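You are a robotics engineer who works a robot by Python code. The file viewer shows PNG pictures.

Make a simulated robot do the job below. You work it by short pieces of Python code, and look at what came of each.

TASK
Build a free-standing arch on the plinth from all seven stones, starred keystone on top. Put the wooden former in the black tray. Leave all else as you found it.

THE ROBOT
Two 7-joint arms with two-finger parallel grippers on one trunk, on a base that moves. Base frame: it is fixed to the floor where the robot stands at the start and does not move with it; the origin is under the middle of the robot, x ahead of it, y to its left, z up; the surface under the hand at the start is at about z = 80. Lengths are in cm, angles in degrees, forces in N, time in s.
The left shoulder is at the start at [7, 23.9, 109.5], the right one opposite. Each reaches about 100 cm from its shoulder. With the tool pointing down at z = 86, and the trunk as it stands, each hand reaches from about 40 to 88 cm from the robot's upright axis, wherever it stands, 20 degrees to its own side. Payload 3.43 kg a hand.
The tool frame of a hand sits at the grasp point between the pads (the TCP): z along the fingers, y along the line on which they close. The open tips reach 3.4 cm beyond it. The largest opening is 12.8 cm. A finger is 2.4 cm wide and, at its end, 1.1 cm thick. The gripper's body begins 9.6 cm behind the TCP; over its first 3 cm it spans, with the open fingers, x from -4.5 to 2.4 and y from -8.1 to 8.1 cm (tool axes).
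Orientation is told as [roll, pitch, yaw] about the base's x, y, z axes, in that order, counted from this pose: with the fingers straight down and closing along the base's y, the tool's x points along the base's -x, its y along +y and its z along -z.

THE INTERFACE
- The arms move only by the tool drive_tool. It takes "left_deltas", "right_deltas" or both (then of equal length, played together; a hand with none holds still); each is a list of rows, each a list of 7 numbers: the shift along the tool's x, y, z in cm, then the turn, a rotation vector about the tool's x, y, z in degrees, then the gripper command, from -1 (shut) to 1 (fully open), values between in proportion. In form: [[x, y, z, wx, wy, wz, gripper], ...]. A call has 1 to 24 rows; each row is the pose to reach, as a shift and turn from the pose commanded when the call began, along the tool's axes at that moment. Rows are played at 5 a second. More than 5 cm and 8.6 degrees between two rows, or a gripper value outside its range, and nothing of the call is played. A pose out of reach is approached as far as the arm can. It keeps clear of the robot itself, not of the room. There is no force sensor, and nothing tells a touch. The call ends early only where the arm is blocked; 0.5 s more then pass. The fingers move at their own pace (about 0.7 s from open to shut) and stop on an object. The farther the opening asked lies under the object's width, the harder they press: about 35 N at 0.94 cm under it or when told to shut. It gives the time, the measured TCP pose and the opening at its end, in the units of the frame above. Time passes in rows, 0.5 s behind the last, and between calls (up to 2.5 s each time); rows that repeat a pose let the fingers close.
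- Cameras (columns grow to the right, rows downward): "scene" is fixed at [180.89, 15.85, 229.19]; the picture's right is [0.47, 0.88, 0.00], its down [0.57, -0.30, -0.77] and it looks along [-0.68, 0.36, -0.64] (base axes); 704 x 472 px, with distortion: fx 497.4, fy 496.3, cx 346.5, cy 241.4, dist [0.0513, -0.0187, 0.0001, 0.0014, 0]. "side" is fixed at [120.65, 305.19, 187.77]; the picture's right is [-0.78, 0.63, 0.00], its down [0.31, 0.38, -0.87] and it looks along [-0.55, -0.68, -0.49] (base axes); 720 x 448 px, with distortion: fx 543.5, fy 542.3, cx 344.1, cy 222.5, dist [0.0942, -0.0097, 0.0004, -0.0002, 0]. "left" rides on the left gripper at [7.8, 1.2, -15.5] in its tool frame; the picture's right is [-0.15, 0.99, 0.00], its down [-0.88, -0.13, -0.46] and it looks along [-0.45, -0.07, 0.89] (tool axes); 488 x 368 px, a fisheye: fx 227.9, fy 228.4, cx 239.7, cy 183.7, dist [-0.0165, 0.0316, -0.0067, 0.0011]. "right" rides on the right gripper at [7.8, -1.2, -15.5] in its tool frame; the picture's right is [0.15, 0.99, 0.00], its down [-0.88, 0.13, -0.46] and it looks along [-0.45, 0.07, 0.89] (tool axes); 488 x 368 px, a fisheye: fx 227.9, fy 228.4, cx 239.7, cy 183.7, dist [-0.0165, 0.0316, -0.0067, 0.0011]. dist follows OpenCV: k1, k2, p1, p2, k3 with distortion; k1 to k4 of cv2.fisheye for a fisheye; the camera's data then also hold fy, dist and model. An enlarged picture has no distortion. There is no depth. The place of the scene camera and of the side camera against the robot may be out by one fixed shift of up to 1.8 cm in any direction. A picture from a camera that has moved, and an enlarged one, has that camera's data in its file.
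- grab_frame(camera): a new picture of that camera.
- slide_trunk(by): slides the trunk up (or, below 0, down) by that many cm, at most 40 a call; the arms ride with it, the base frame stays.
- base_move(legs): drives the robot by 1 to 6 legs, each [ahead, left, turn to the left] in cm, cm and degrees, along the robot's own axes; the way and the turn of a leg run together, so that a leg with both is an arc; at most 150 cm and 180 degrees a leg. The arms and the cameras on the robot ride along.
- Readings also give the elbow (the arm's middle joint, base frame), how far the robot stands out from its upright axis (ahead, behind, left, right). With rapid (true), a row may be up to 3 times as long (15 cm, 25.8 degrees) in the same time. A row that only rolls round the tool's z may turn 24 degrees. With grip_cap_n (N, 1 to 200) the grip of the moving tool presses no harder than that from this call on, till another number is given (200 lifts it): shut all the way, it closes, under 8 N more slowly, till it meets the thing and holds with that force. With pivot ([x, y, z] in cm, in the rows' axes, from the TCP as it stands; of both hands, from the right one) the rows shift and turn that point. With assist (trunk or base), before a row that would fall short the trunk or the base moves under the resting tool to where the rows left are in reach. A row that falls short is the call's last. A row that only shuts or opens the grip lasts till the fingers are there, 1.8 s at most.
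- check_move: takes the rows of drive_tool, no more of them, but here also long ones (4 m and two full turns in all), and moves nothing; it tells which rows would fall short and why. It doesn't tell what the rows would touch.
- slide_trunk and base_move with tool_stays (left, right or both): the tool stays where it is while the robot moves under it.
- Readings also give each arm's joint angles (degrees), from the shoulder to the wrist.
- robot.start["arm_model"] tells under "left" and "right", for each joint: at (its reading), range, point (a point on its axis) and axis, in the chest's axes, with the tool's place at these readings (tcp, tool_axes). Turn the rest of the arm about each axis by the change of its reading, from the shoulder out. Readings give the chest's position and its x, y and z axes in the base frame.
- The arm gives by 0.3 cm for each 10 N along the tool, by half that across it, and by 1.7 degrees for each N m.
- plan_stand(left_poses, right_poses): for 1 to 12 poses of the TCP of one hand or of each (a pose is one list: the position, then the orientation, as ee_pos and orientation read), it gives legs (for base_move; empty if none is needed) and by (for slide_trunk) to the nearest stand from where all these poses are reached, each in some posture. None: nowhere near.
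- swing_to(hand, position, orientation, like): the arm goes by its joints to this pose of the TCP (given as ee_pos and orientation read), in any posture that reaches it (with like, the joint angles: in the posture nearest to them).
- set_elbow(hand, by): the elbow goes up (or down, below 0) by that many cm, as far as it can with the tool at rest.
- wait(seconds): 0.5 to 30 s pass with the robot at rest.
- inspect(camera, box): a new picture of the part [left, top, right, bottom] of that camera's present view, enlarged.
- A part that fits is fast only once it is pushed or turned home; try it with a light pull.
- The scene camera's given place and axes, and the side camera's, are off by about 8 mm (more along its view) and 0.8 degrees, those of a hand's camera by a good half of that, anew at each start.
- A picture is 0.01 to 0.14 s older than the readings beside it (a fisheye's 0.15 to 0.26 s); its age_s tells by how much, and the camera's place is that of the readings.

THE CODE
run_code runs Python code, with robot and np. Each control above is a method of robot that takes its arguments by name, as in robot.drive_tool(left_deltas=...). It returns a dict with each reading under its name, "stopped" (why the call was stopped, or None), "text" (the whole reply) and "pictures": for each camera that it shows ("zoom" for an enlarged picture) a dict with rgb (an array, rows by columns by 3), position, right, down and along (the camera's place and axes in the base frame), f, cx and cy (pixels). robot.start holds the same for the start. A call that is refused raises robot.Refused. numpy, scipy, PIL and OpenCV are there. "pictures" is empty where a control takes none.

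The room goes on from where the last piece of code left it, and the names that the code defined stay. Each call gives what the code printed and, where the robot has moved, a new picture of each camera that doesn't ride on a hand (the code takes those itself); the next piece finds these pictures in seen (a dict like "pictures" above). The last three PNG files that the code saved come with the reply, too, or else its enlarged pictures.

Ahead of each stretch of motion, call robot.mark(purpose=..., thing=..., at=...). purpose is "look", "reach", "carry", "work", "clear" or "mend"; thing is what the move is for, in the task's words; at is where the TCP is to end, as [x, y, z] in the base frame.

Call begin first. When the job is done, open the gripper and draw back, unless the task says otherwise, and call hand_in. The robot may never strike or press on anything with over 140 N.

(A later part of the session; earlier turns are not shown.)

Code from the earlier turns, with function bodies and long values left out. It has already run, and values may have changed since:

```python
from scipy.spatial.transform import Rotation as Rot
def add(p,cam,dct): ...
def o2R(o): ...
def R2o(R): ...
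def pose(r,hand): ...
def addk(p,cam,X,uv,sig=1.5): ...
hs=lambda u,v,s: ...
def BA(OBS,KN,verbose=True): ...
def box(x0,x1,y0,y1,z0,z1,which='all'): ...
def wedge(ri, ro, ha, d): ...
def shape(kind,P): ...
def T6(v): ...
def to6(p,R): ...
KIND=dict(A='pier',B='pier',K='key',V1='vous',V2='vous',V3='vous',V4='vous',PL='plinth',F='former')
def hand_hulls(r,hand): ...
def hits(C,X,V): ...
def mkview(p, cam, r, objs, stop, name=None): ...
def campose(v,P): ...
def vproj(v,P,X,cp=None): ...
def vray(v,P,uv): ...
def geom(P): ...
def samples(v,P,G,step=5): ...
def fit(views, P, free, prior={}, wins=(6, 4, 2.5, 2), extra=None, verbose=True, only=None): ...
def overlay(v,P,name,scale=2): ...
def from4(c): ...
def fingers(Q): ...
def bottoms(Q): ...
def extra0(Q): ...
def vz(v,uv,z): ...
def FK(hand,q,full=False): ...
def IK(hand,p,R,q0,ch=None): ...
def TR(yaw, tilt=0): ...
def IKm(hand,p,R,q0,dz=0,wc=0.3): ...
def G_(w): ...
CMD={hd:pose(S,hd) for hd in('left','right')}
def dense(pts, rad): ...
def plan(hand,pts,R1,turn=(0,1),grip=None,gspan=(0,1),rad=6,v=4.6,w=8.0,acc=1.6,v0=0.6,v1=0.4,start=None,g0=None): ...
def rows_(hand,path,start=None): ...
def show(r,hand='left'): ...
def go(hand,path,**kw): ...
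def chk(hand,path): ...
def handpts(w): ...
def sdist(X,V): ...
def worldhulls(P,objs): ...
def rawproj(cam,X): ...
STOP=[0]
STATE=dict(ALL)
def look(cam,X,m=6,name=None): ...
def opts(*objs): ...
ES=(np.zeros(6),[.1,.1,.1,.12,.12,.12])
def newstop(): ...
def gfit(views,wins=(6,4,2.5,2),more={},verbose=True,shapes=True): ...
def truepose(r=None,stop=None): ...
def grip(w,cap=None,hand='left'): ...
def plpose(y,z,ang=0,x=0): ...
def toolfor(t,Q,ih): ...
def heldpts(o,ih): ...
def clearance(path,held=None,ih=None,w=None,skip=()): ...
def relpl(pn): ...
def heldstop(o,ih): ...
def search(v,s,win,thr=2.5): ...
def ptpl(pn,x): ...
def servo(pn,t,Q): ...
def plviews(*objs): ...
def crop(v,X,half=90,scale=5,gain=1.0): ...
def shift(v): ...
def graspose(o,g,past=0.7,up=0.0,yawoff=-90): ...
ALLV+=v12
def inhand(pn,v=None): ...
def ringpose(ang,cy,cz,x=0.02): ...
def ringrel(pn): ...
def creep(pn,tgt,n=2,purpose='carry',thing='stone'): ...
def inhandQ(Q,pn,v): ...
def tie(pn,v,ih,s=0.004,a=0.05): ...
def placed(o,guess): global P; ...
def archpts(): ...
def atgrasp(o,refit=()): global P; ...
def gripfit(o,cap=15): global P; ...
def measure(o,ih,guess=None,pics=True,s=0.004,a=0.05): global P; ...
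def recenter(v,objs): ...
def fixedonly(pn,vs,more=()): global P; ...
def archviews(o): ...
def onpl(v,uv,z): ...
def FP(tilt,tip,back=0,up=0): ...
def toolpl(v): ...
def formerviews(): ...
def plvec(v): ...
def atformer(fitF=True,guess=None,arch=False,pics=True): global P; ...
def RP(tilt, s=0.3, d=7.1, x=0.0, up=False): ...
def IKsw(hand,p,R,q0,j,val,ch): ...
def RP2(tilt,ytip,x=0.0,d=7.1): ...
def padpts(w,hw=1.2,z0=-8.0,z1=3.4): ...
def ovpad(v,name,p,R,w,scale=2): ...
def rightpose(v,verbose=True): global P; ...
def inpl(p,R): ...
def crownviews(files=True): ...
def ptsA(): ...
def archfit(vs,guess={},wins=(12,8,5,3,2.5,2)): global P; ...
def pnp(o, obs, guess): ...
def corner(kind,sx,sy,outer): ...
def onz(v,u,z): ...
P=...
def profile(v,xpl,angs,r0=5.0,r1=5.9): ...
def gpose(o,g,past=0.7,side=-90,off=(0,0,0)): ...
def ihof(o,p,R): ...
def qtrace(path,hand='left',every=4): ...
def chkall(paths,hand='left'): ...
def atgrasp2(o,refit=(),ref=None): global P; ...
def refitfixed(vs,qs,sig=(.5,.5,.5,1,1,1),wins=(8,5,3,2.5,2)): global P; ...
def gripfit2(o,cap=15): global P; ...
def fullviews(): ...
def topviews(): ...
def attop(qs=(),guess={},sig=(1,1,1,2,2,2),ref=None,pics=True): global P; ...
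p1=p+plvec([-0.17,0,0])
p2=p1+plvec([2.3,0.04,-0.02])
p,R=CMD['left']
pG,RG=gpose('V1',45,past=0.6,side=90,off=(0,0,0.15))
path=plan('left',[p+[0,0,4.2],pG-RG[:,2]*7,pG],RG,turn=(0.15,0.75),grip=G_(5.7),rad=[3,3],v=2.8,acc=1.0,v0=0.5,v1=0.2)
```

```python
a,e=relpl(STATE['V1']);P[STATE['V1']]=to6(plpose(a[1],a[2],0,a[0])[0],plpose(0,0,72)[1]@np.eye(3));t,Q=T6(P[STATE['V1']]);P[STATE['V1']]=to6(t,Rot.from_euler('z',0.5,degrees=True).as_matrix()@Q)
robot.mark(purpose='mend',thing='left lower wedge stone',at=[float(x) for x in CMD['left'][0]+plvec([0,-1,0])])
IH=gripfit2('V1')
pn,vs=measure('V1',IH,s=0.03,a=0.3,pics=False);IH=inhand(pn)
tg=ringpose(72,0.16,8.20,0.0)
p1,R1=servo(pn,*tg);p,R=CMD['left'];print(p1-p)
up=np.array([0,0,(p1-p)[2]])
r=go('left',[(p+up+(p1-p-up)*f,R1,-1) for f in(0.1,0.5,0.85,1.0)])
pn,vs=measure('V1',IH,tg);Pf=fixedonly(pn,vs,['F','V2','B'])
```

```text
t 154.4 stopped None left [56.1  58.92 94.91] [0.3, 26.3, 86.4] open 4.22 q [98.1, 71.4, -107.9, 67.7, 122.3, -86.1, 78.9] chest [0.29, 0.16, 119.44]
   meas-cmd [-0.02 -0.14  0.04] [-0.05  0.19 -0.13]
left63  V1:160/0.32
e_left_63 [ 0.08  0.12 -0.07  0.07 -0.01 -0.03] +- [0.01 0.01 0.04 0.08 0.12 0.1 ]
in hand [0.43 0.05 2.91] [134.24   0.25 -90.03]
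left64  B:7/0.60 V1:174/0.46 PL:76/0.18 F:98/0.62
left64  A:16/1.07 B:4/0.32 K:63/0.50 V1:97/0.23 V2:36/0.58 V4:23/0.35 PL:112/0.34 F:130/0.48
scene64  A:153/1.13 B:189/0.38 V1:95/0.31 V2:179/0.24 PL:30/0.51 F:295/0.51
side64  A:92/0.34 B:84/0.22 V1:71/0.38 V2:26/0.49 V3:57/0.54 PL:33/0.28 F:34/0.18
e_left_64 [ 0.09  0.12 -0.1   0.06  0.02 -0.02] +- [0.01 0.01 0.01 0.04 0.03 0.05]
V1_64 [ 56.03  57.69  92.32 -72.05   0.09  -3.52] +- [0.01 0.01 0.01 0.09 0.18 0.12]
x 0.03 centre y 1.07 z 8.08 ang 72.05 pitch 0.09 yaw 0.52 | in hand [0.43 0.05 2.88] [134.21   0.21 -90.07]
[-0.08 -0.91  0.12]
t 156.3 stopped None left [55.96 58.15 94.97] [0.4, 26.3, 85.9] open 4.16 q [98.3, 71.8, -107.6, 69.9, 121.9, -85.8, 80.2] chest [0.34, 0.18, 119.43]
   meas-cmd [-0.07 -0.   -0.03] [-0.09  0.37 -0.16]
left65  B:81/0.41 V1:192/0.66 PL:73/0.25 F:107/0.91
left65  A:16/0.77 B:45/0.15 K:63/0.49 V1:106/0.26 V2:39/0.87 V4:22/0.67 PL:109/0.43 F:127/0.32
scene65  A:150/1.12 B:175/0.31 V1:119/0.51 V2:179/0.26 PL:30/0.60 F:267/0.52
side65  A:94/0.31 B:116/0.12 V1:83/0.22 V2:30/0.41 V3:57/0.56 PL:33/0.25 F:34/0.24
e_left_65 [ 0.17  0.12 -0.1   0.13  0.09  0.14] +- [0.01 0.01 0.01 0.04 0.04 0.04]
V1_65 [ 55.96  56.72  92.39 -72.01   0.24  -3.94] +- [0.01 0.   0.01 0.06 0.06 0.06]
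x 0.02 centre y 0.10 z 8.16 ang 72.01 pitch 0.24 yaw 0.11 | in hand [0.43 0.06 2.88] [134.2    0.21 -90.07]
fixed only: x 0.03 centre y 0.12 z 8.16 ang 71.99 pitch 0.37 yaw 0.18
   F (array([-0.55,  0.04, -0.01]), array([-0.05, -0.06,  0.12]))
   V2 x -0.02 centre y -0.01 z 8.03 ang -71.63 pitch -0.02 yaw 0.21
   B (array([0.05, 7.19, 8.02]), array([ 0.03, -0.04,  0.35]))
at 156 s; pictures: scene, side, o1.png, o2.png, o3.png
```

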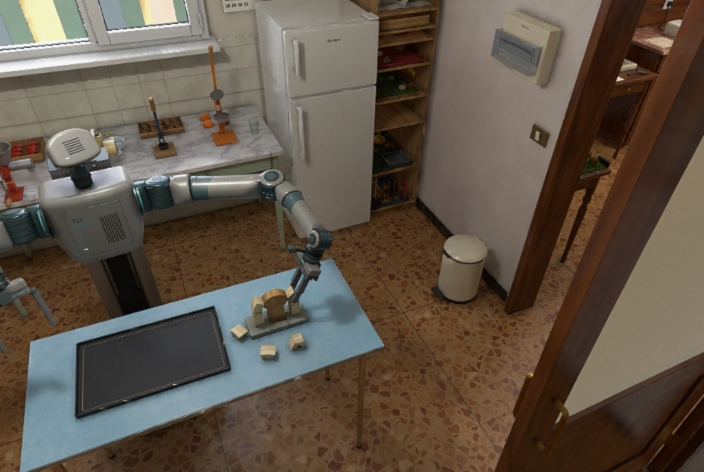

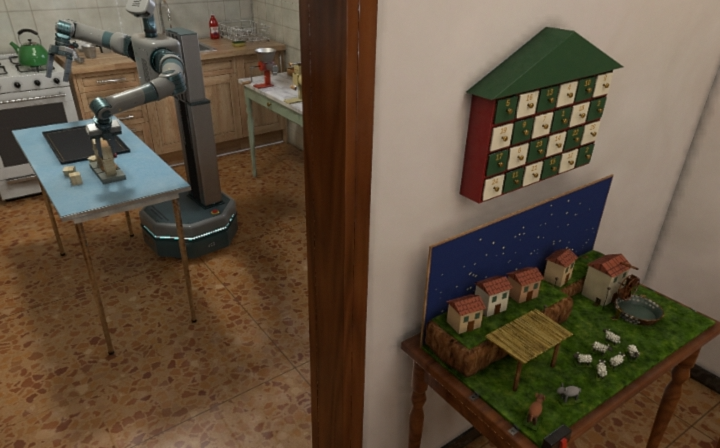

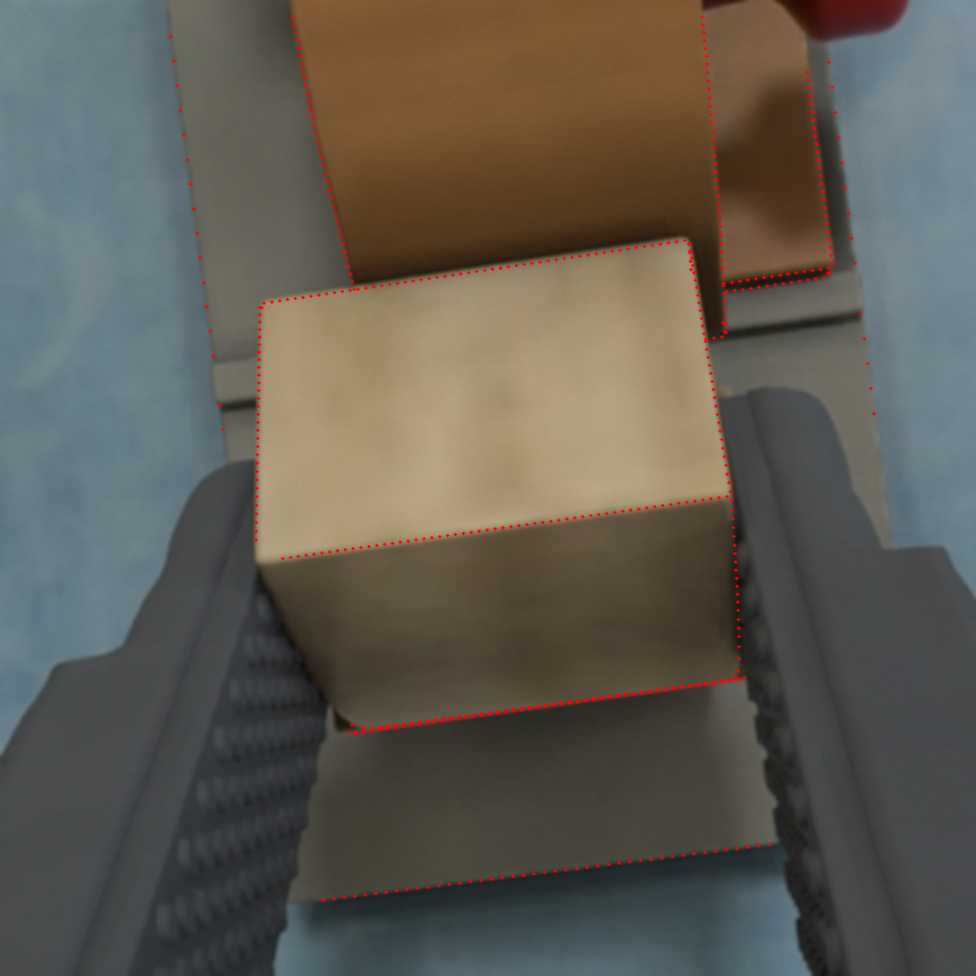

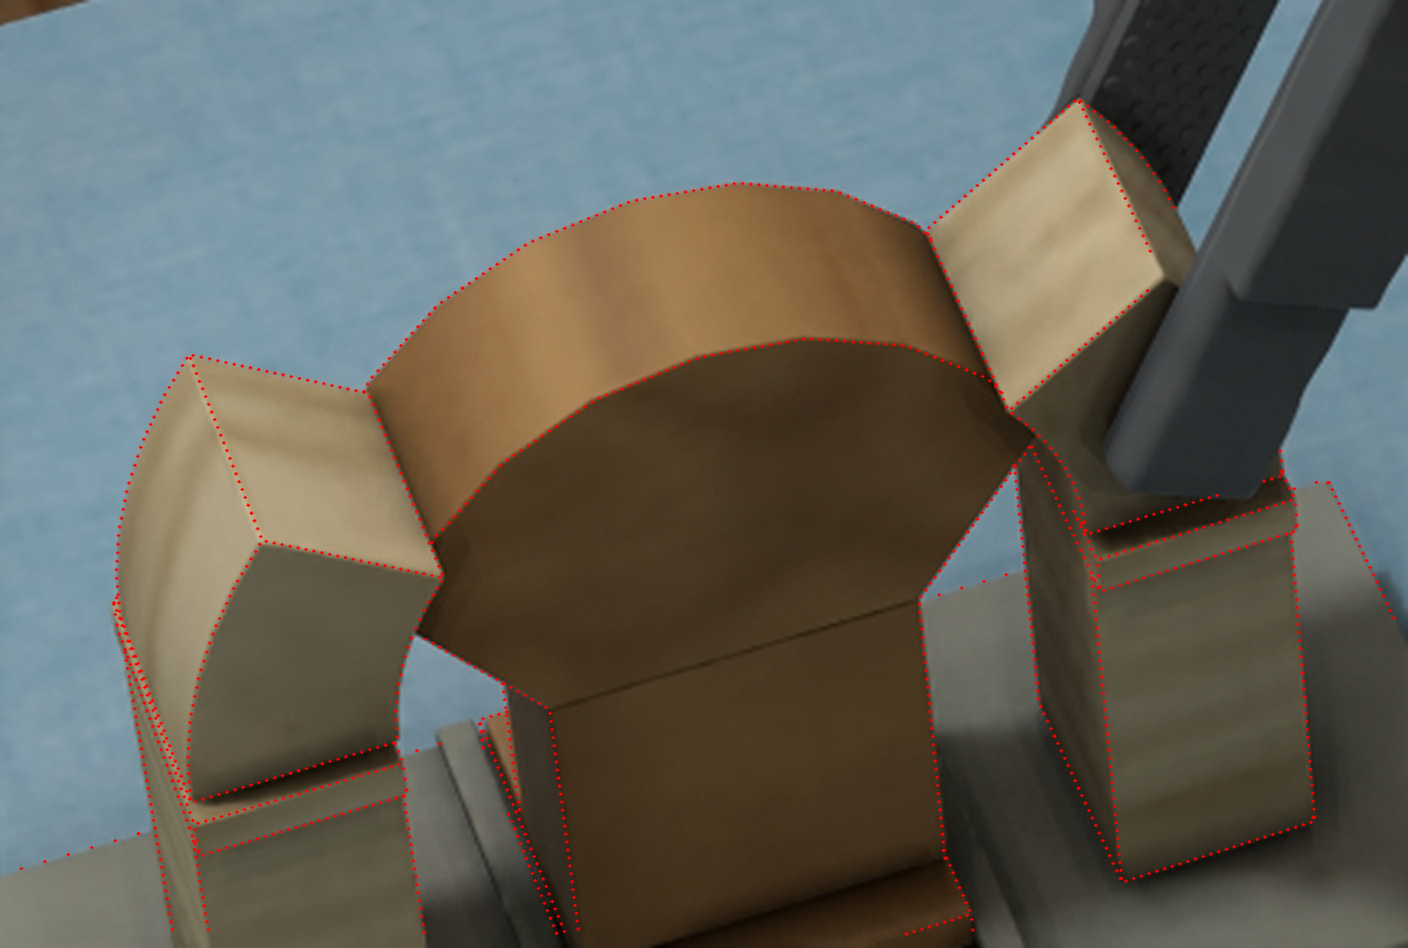

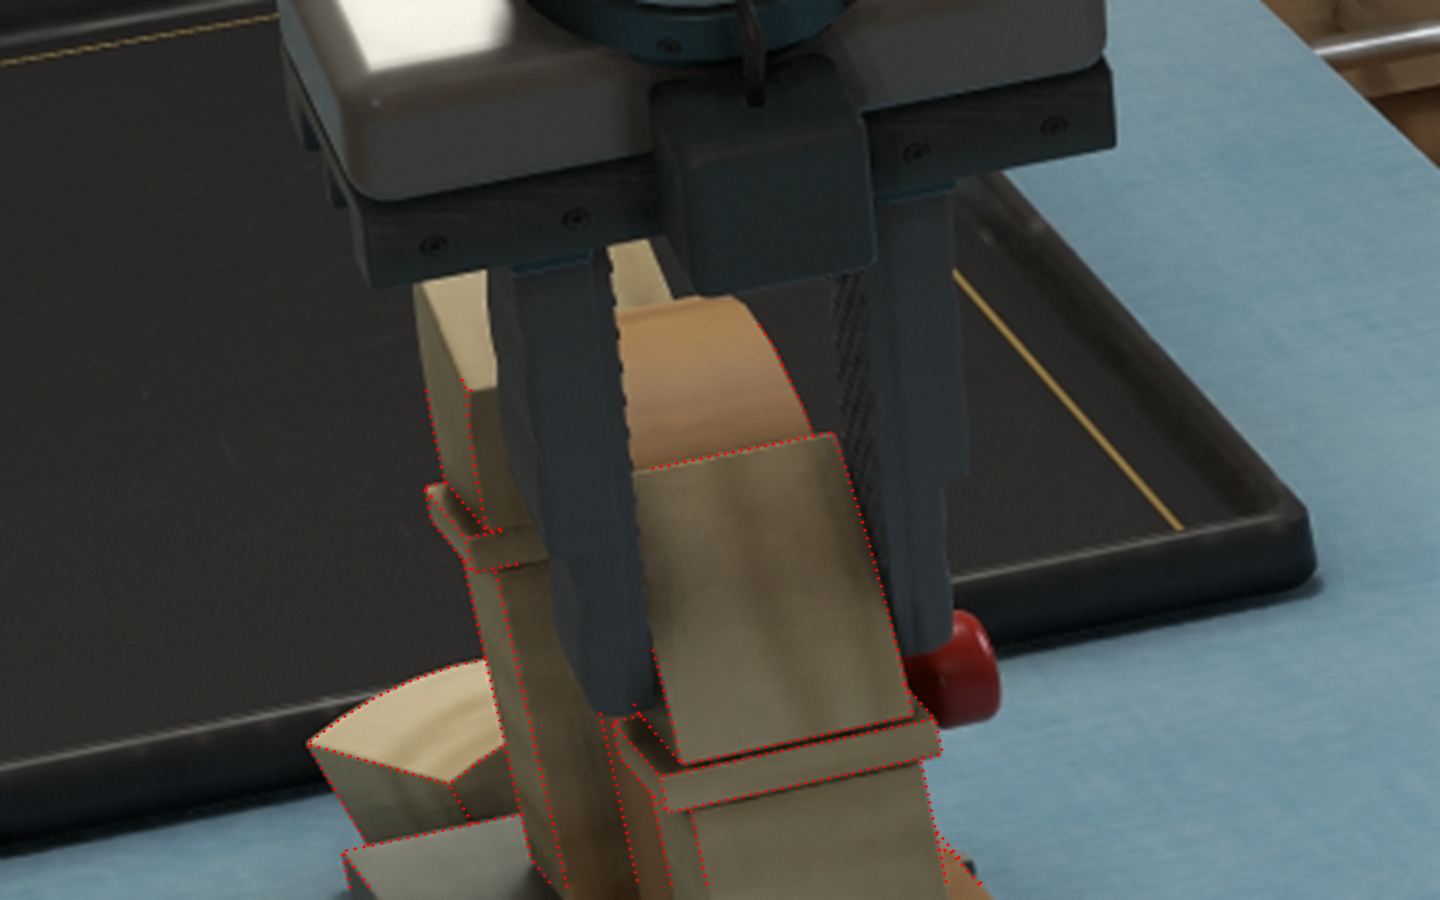

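```python
for q in('F','V2','B'): P[STATE[q]]=Pf[STATE[q]]
P[STATE['A']]=to6(*plpose(-7.13,8.015,0,-0.02))
def yonly(qs,idx=(1,),n=3):
    X=opts('A','B','F');X=np.r_[X[X[:,2]>82],archpts()];out=[]
    for i in range(n):
        v=look('scene',X,m=2);recenter(v,['PL'])
        Q=fit([v],P,{STATE[q]:list(idx) for q in qs},wins=(3,2.5,2),verbose=False)
        out.append([Q[STATE[q]][idx[0]]-P[STATE[q]][idx[0]] for q in qs])
    print(dict(zip(qs,np.round(np.mean(out,0),3).tolist())),'sd',np.round(np.std(out,0),3).tolist())
yonly(['F','V2','V1','A','B'])
tg=ringpose(72,0.03,8.05,0.0)
r=creep(pn,tg,n=1,purpose='mend',thing='left lower wedge stone')
yonly(['F','V2','V1','A','B'])
pn,vs=measure('V1',IH,tg);Pf=fixedonly(pn,vs,['F','V2','B'])
```

```text
{'F': -0.007, 'V2': -0.009, 'V1': 0.016, 'A': -0.02, 'B': 0.003} sd [0.0, 0.0, 0.0, 0.0, 0.0]
shift [-0.04 -0.07 -0.1 ]
t 156.8 stopped None left [55.92 58.12 94.94] [-0.4, 26.0, 85.7] open 4.16 q [98.4, 72.2, -107.5, 70.8, 121.5, -85.1, 80.5] chest [0.32, 0.2, 119.44]
   meas-cmd [-0.08  0.04  0.05] [ 0.16 -0.13  0.1 ]
{'F': -0.016, 'V2': -0.013, 'V1': -0.044, 'A': -0.021, 'B': 0.004} sd [0.0, 0.0, 0.0, 0.0, 0.0]
left66  B:81/0.94 V1:184/0.58 PL:74/0.21 F:99/0.93
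left66  A:18/0.33 B:44/0.35 K:62/0.45 V1:108/0.40 V2:37/1.16 V4:20/0.63 PL:111/0.43 F:121/0.53
scene66  A:148/0.53 B:174/0.21 V1:118/0.29 V2:180/0.23 PL:30/0.60 F:278/0.41
side66  A:92/0.24 B:116/0.13 V1:83/0.25 V2:31/0.35 V3:57/0.55 PL:33/0.22 F:35/0.19
e_left_66 [ 0.15  0.12 -0.12  0.    0.2   0.08] +- [0.01 0.01 0.01 0.04 0.04 0.04]
V1_66 [ 55.92  56.7   92.4  -71.83  -0.31  -3.93] +- [0.   0.01 0.01 0.06 0.06 0.06]
x -0.01 centre y 0.08 z 8.15 ang 71.83 pitch -0.31 yaw 0.11 | in hand [0.43 0.06 2.88] [134.2    0.21 -90.07]
fixed only: x -0.02 centre y 0.08 z 8.14 ang 71.81 pitch -0.23 yaw 0.11
   F (array([-0.55,  0.04, -0.  ]), array([-0.03, -0.08,  0.23]))
   V2 x -0.01 centre y -0.01 z 8.03 ang -71.63 pitch 0.02 yaw 0.23
   B (array([0.06, 7.19, 8.02]), array([-0.02, -0.05,  0.3 ]))
at 157 s; pictures: scene, side, o1.png, o2.png, o3.png
```

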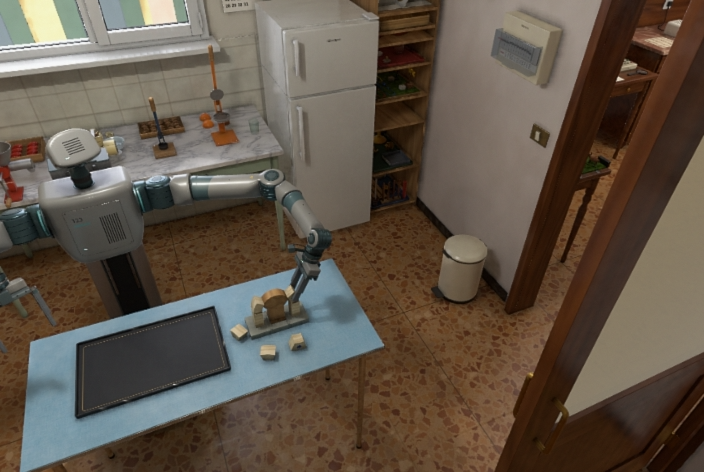

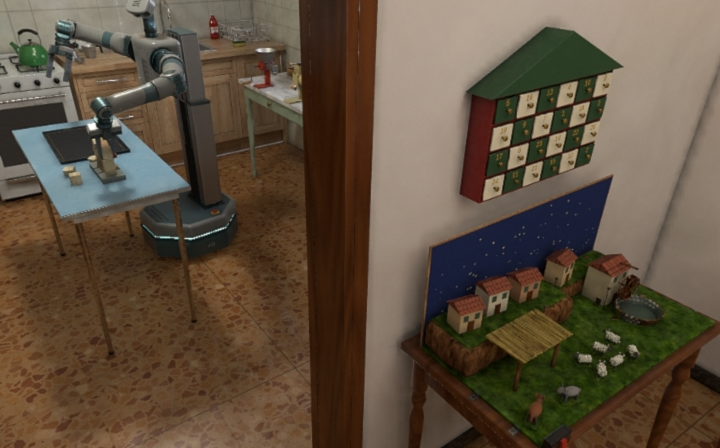

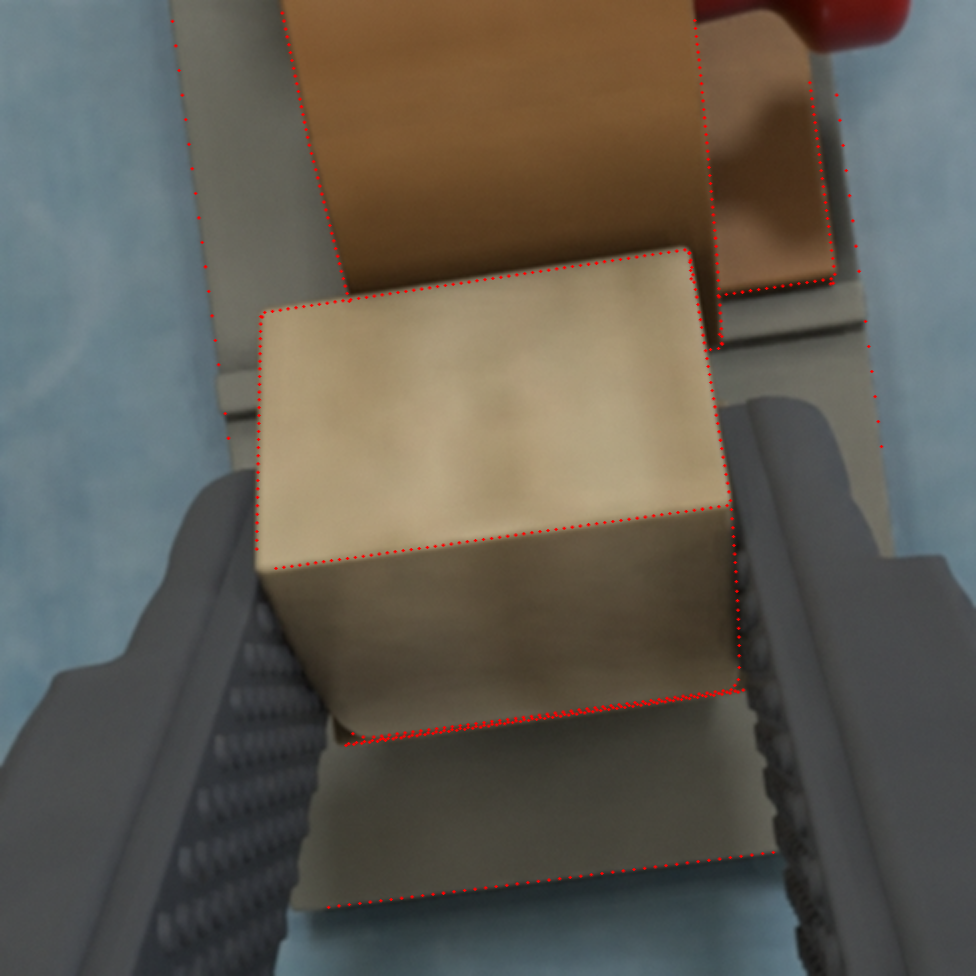

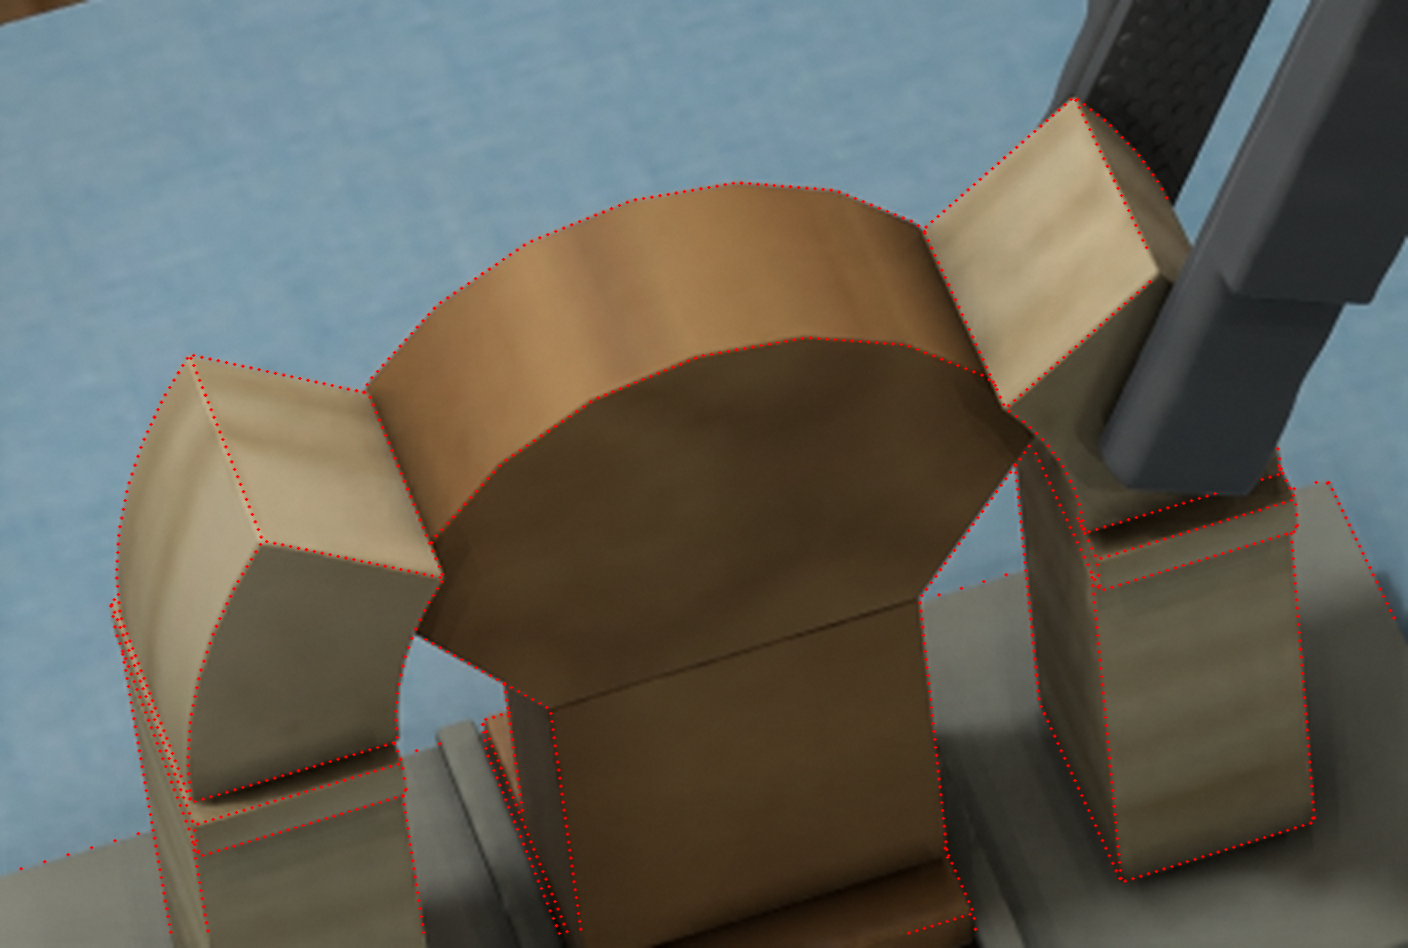

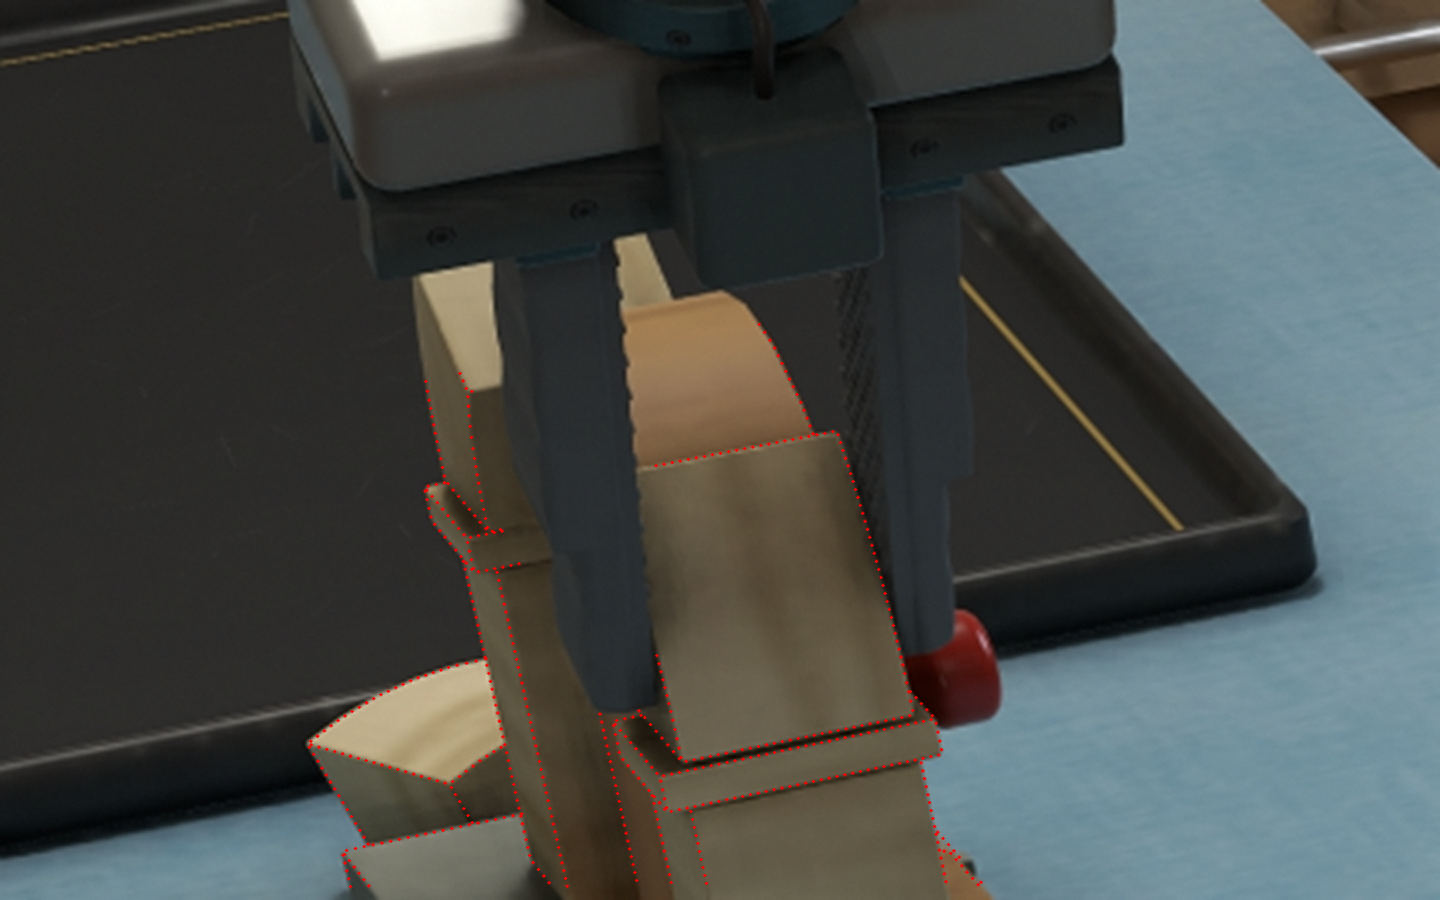

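```python
p,R=CMD['left'];pe=p+plvec([0.01,-0.02,-0.08])
robot.mark(purpose='mend',thing='left lower wedge stone',at=[float(x) for x in pe])
r=go('left',[(pe,R,-1)])
yonly(['F','V2','V1','A','B'],n=1)
pn,vs=measure('V1',IH,ringpose(72,0.05,8.08,0),pics=False);Pf=fixedonly(pn,vs,['F','V2','B'])
```

```text
t 157.2 stopped None left [55.98 58.06 94.89] [-0.3, 26.0, 85.6] open 4.16 q [98.4, 72.1, -107.4, 70.7, 121.5, -85.1, 80.5] chest [0.33, 0.19, 119.44]
   meas-cmd [-0.02  0.    0.08] [ 0.17 -0.04 -0.04]
{'F': -0.033, 'V2': -0.035, 'V1': -0.023, 'A': -0.02, 'B': 0.003} sd [0.0, 0.0, 0.0, 0.0, 0.0]
left67  B:82/0.53 V1:177/0.56 PL:73/0.76 F:98/0.89
left67  A:18/0.40 B:45/0.45 K:61/0.54 V1:98/0.21 V2:38/1.27 V4:21/0.78 PL:110/0.35 F:120/0.42
scene67  A:151/0.50 B:178/0.24 V1:91/0.46 V2:180/0.60 PL:30/0.60 F:276/0.47
side67  A:93/0.25 B:116/0.17 V1:69/0.52 V2:30/0.35 V3:57/0.52 PL:33/0.23 F:33/0.40
e_left_67 [ 0.12  0.2  -0.13 -0.09  0.11  0.04] +- [0.01 0.01 0.01 0.05 0.04 0.04]
V1_67 [ 55.93  56.72  92.43 -71.91  -0.38  -4.07] +- [0.01 0.01 0.01 0.06 0.06 0.06]
x -0.00 centre y 0.11 z 8.18 ang 71.91 pitch -0.38 yaw -0.03 | in hand [0.44 0.05 2.88] [134.21   0.21 -90.07]
fixed only: x 0.01 centre y 0.05 z 8.17 ang 71.86 pitch -0.21 yaw 0.02
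   F (array([-0.54,  0.03,  0.  ]), array([ 0.07, -0.08,  0.15]))
   V2 x -0.01 centre y -0.03 z 8.04 ang -71.69 pitch 0.03 yaw 0.17
   B (array([0.06, 7.19, 8.02]), array([-0.04, -0.06,  0.3 ]))
at 157 s; pictures: scene, side, 488_zoom.png, 489_zoom.png, 490_zoom.png
```

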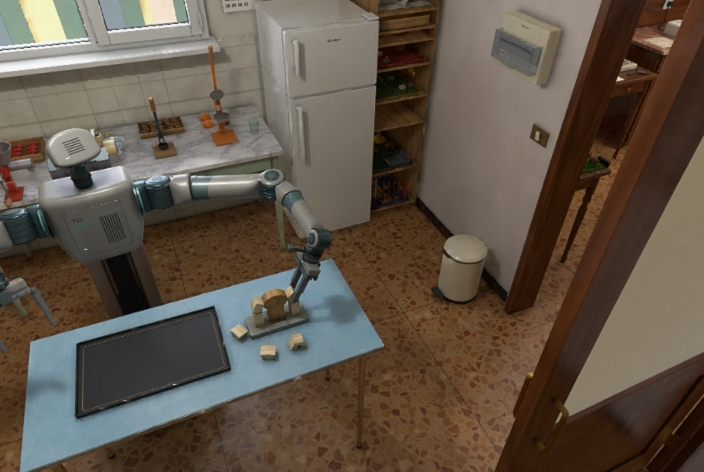

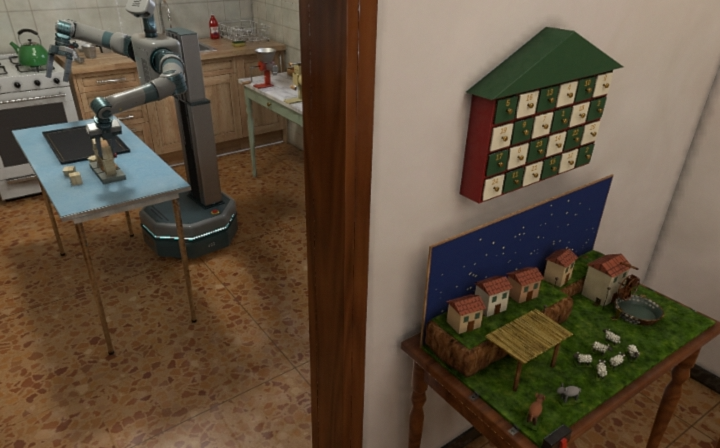

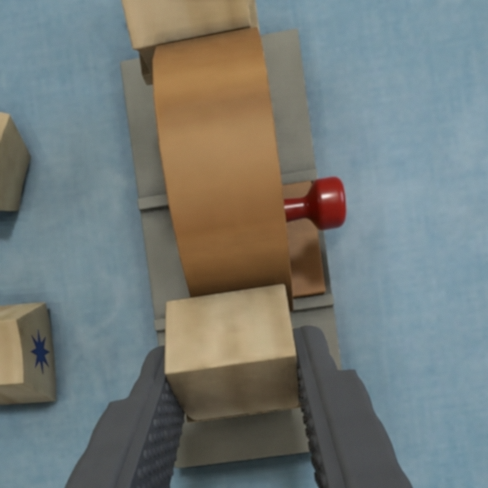

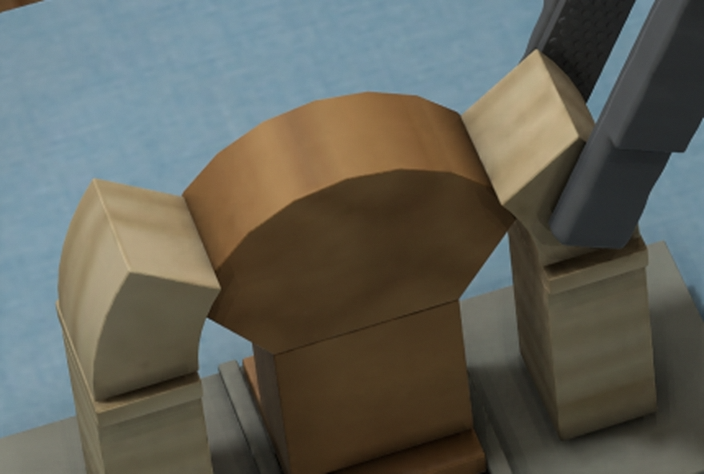

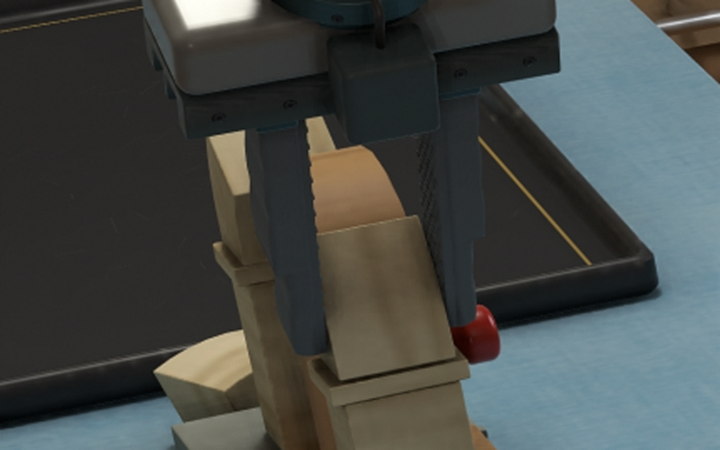

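```python
p,R=CMD['left'];pe=p+plvec([0,0.02,-0.03])
robot.mark(purpose='clear',thing='left lower wedge stone',at=[float(x) for x in pe])
r=go('left',[(pe,R,-1),(pe,R,G_(5.7))])
for q in('F','V2'): P[STATE[q]]=Pf[STATE[q]]
vs=placed('V1',ringpose(72,0.07,8.08,0.0));Pf=fixedonly('V1_s',vs,['F','V2'])
yonly(['F','V2','V1','A','B'],n=1)
# refresh the loose stones with the fixed cameras
va=[look('scene',opts('V3','A'),m=4),look('scene',opts('V4','K','PL'),m=4),look('side',opts('V4','K','V3','B'),m=4)]
for v in va: recenter(v,['PL'])
refitfixed(va,['V3','V4','K'],sig=(.5,.5,.1,1,1,2))
for q in('V3','V4','K'): print(q,P[STATE[q]])
# V3: camera and lean towards -y_local
pG,RG=gpose('V3',17,past=0.0,side=90,off=(0,-0.35,0.1));print(R2o(RG),RG[:,2],RG[:,0])
path=plan('left',[pe-R[:,2]*6,plpose(-2,24,0,0)[0],pG-RG[:,2]*10+plvec([0,-1.5,0]),pG],RG,turn=(0.1,0.8),grip=G_(5.1),gspan=(0.3,0.7),rad=[4,8,5],v=4.2,acc=1.2,v0=0.5,v1=0.2)
clearance(path);chk('left',path)
```

```text
t 158.1 stopped None left [56.02 57.94 94.8 ] [-0.3, 26.2, 85.5] open 5.67 q [98.2, 72.1, -107.4, 70.5, 121.6, -85.1, 80.3] chest [0.32, 0.16, 119.43]
   meas-cmd [ 0.01 -0.14  0.02] [-0.03 -0.02 -0.14]
left68  B:122/0.39 V1:215/0.36 PL:85/0.43 F:88/0.92
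left68  A:16/0.43 B:66/0.40 K:62/0.53 V1:117/0.26 V2:37/0.33 V4:22/0.63 PL:119/0.29 F:121/0.57
scene68  A:150/0.52 B:164/0.28 V1:65/0.41 V2:179/0.80 PL:30/0.53 F:274/0.56
side68  A:68/0.21 B:115/0.16 V1:116/0.20 V3:57/0.60 PL:33/0.27 F:40/0.37
e_left_68 [ 0.18  0.23 -0.12 -0.27  0.03 -0.02] +- [0.   0.01 0.01 0.04 0.04 0.04]
V1_s [ 55.95  56.75  92.38 -72.56  -0.02  -4.1 ] +- [0.01 0.01 0.01 0.09 0.18 0.11]
x 0.01 centre y 0.11 z 8.21 ang 72.56 pitch -0.02 yaw -0.05
fixed only: x 0.01 centre y 0.02 z 8.14 ang 72.38 pitch 0.02 yaw 0.09
   F (array([-0.55, -0.  , -0.01]), array([ 0.06, -0.06,  0.13]))
   V2 x -0.09 centre y -0.05 z 7.96 ang -71.68 pitch 0.08 yaw 0.14
{'F': -0.042, 'V2': -0.046, 'V1': -0.121, 'A': -0.017, 'B': 0.002} sd [0.0, 0.0, 0.0, 0.0, 0.0]
   V3 x 1.18 centre y -15.00 z -7.52 ang -0.15 pitch 0.01 yaw -64.20
   V4 x 14.28 centre y -7.54 z -7.51 ang -0.01 pitch -0.02 yaw -21.79
   K x 14.11 centre y 4.27 z 7.40 ang -175.70 pitch -0.09 yaw -3.73
V3 [ 55.57  34.77  81.66   0.15   0.01 -68.24]
V4 [ 69.16  41.3   81.68   0.01  -0.02 -25.84]
K [ 69.79  52.55  82.28 175.7   -0.09  -7.78]
[  0.01 -17.15  21.75] [ 0.27  0.11 -0.96] [-0.89 -0.35 -0.29]
18 rows V1:0.7/z92.1 V1:0.7/z94.0 V1:2.1/z97.0 V1:3.5/z98.7 F:5.0/z99.9 F:4.9/z100.3 F:4.6/z100.1 V2:3.7/z99.4 V2:2.6/z98.3 V2:1.5/z96.7 V2:1.3/z95.0 V2:2.9/z93.1 A:4.2/z90.0 A:4.1/z87.0 V3:1.9/z84.7 V3:0.2/z83.0 V3:0.4/z81.9 PL:0.1/z81.4
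18 rows: every row is in reach
at 158 s; pictures: scene, side, o1.png, o2.png
```

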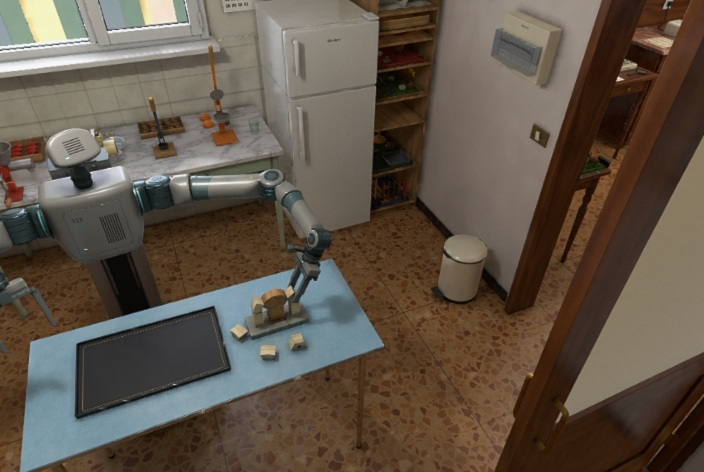

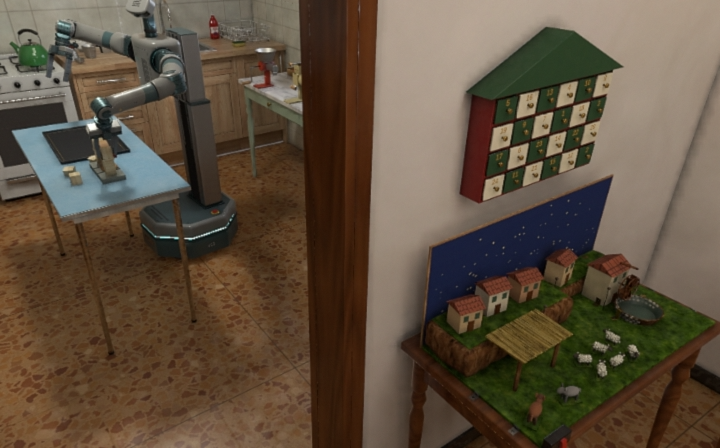

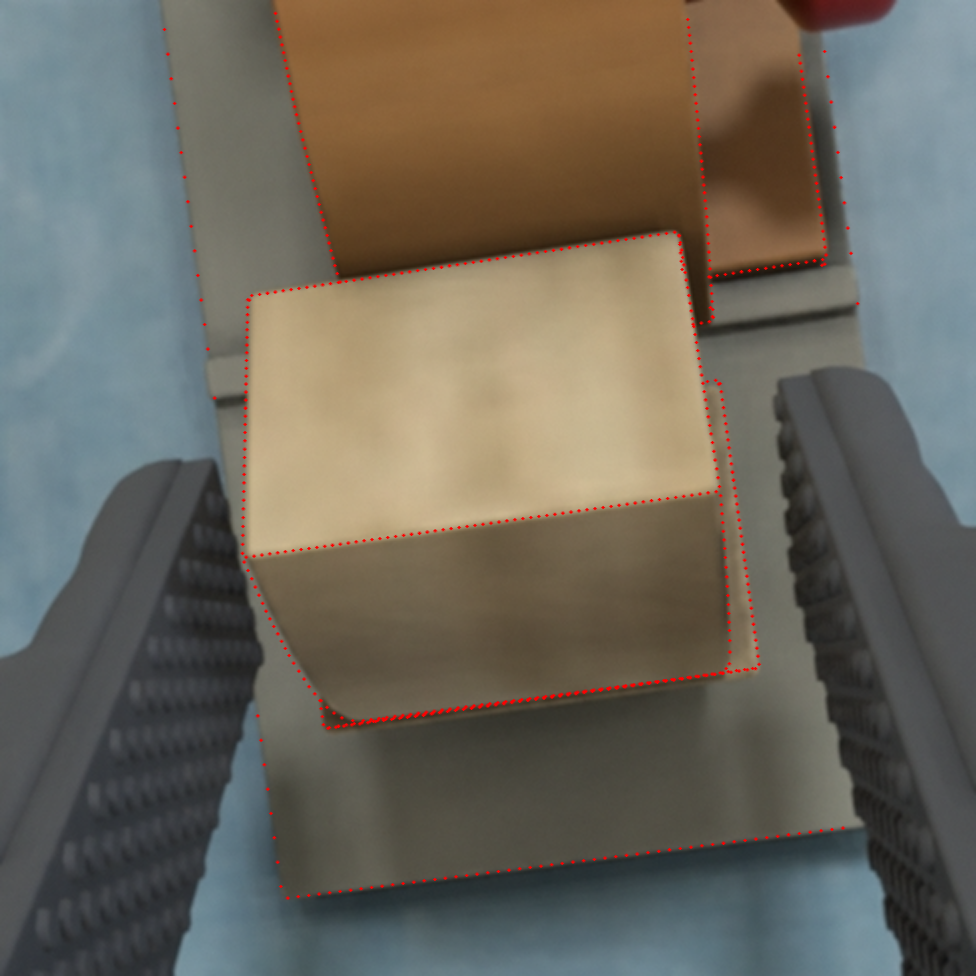

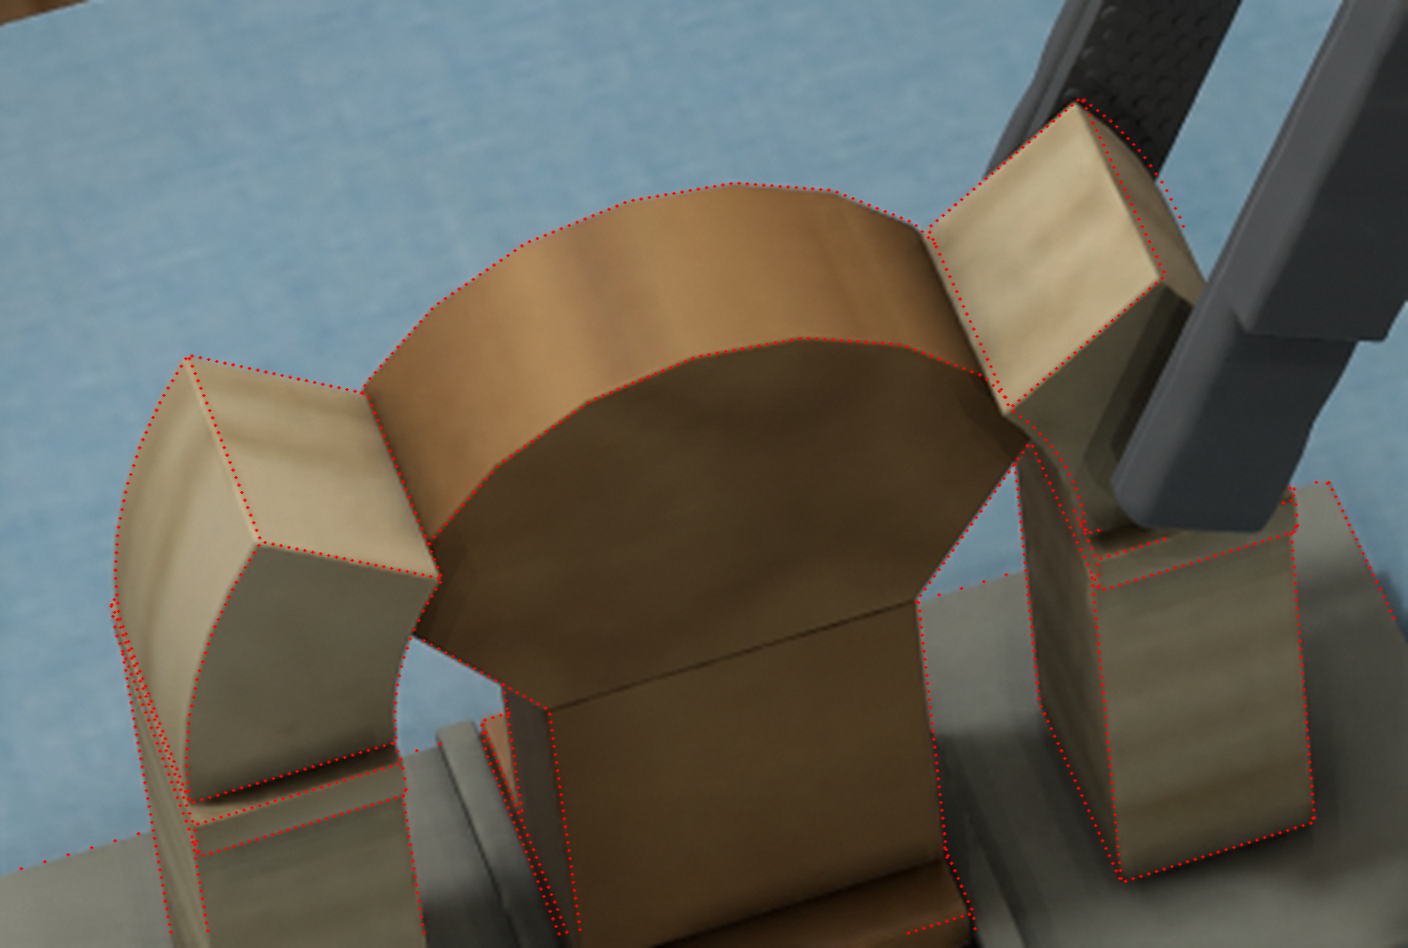

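```python
P['V1_s']=to6(*ringpose(72,0.03,8.08,0.01));P['V2_s2']=to6(*ringpose(-72,-0.08,8.08,-0.01));STATE['V2']='V2_s2';P[STATE['F']]=Pf[STATE['F']]
pG,RG=gpose('V3',22,past=-0.1,side=90,off=(0,-0.45,0.1));print(R2o(RG))
pH=pG-RG[:,2]*2.3
path=plan('left',[pe-R[:,2]*6,plpose(-3,25,0,0)[0],pG-RG[:,2]*11+plvec([0,-1.8,0]),pH],RG,turn=(0.1,0.8),grip=G_(5.1),gspan=(0.3,0.7),rad=[4,8,5],v=4.2,acc=1.2,v0=0.5,v1=0.3)
clearance(path+[(pG,RG,G_(5.1))]);chk('left',path)
robot.mark(purpose='mend',thing='fallen wedge stone at the plinth end',at=[float(x) for x in pG])
r=go('left',path)
vs=atgrasp2('V3',['V1','V2','F'],ref=['V3','PL','A'])
```

```text
[  0.01 -22.15  21.75]
19 rows V1:0.7/z92.1 V1:0.7/z94.1 V1:2.3/z97.1 V1:3.5/z98.9 F:5.4/z100.2 F:5.6/z100.9 F:5.5/z101.1 V2:4.6/z100.8 V2:3.9/z99.8 V2:2.4/z98.4 V2:1.8/z96.8 V2:3.1/z94.9 A:4.3/z92.5 A:5.1/z89.4 V2:4.3/z86.9 V3:2.5/z85.2 V3:1.3/z84.1 V3:0.7/z83.5 PL:0.3/z81.4
18 rows: every row is in reach
t 162.6 stopped None left [53.13 33.71 87.18] [0.0, -22.1, 21.9] open 5.11 q [95.6, 59.6, -116.2, 129.5, 55.2, -74.3, 99.8] chest [0.32, -0.02, 119.48]
   meas-cmd [ 0.01 -0.09  0.05] [-0.03  0.04  0.14]
left69  V3:178/0.33 PL:68/0.22
e_left_69 [-0.08 -0.11  0.06 -0.03  0.1  -0.  ] +- [0.02 0.01 0.02 0.1  0.1  0.08]
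stone in hand frame [-0.4   0.07  6.15] [158.26   0.09 -89.83]
   V1 x 0.01 centre y 0.06 z 8.09 ang 71.90 pitch -0.03 yaw 0.11
   V2 x -0.01 centre y -0.06 z 8.07 ang -72.04 pitch -0.02 yaw 0.30
   F (array([-0.57, -0.01, -0.01]), array([0.02, 0.07, 0.22]))
at 163 s; pictures: scene, side, o1.png, o2.png, o3.png
```

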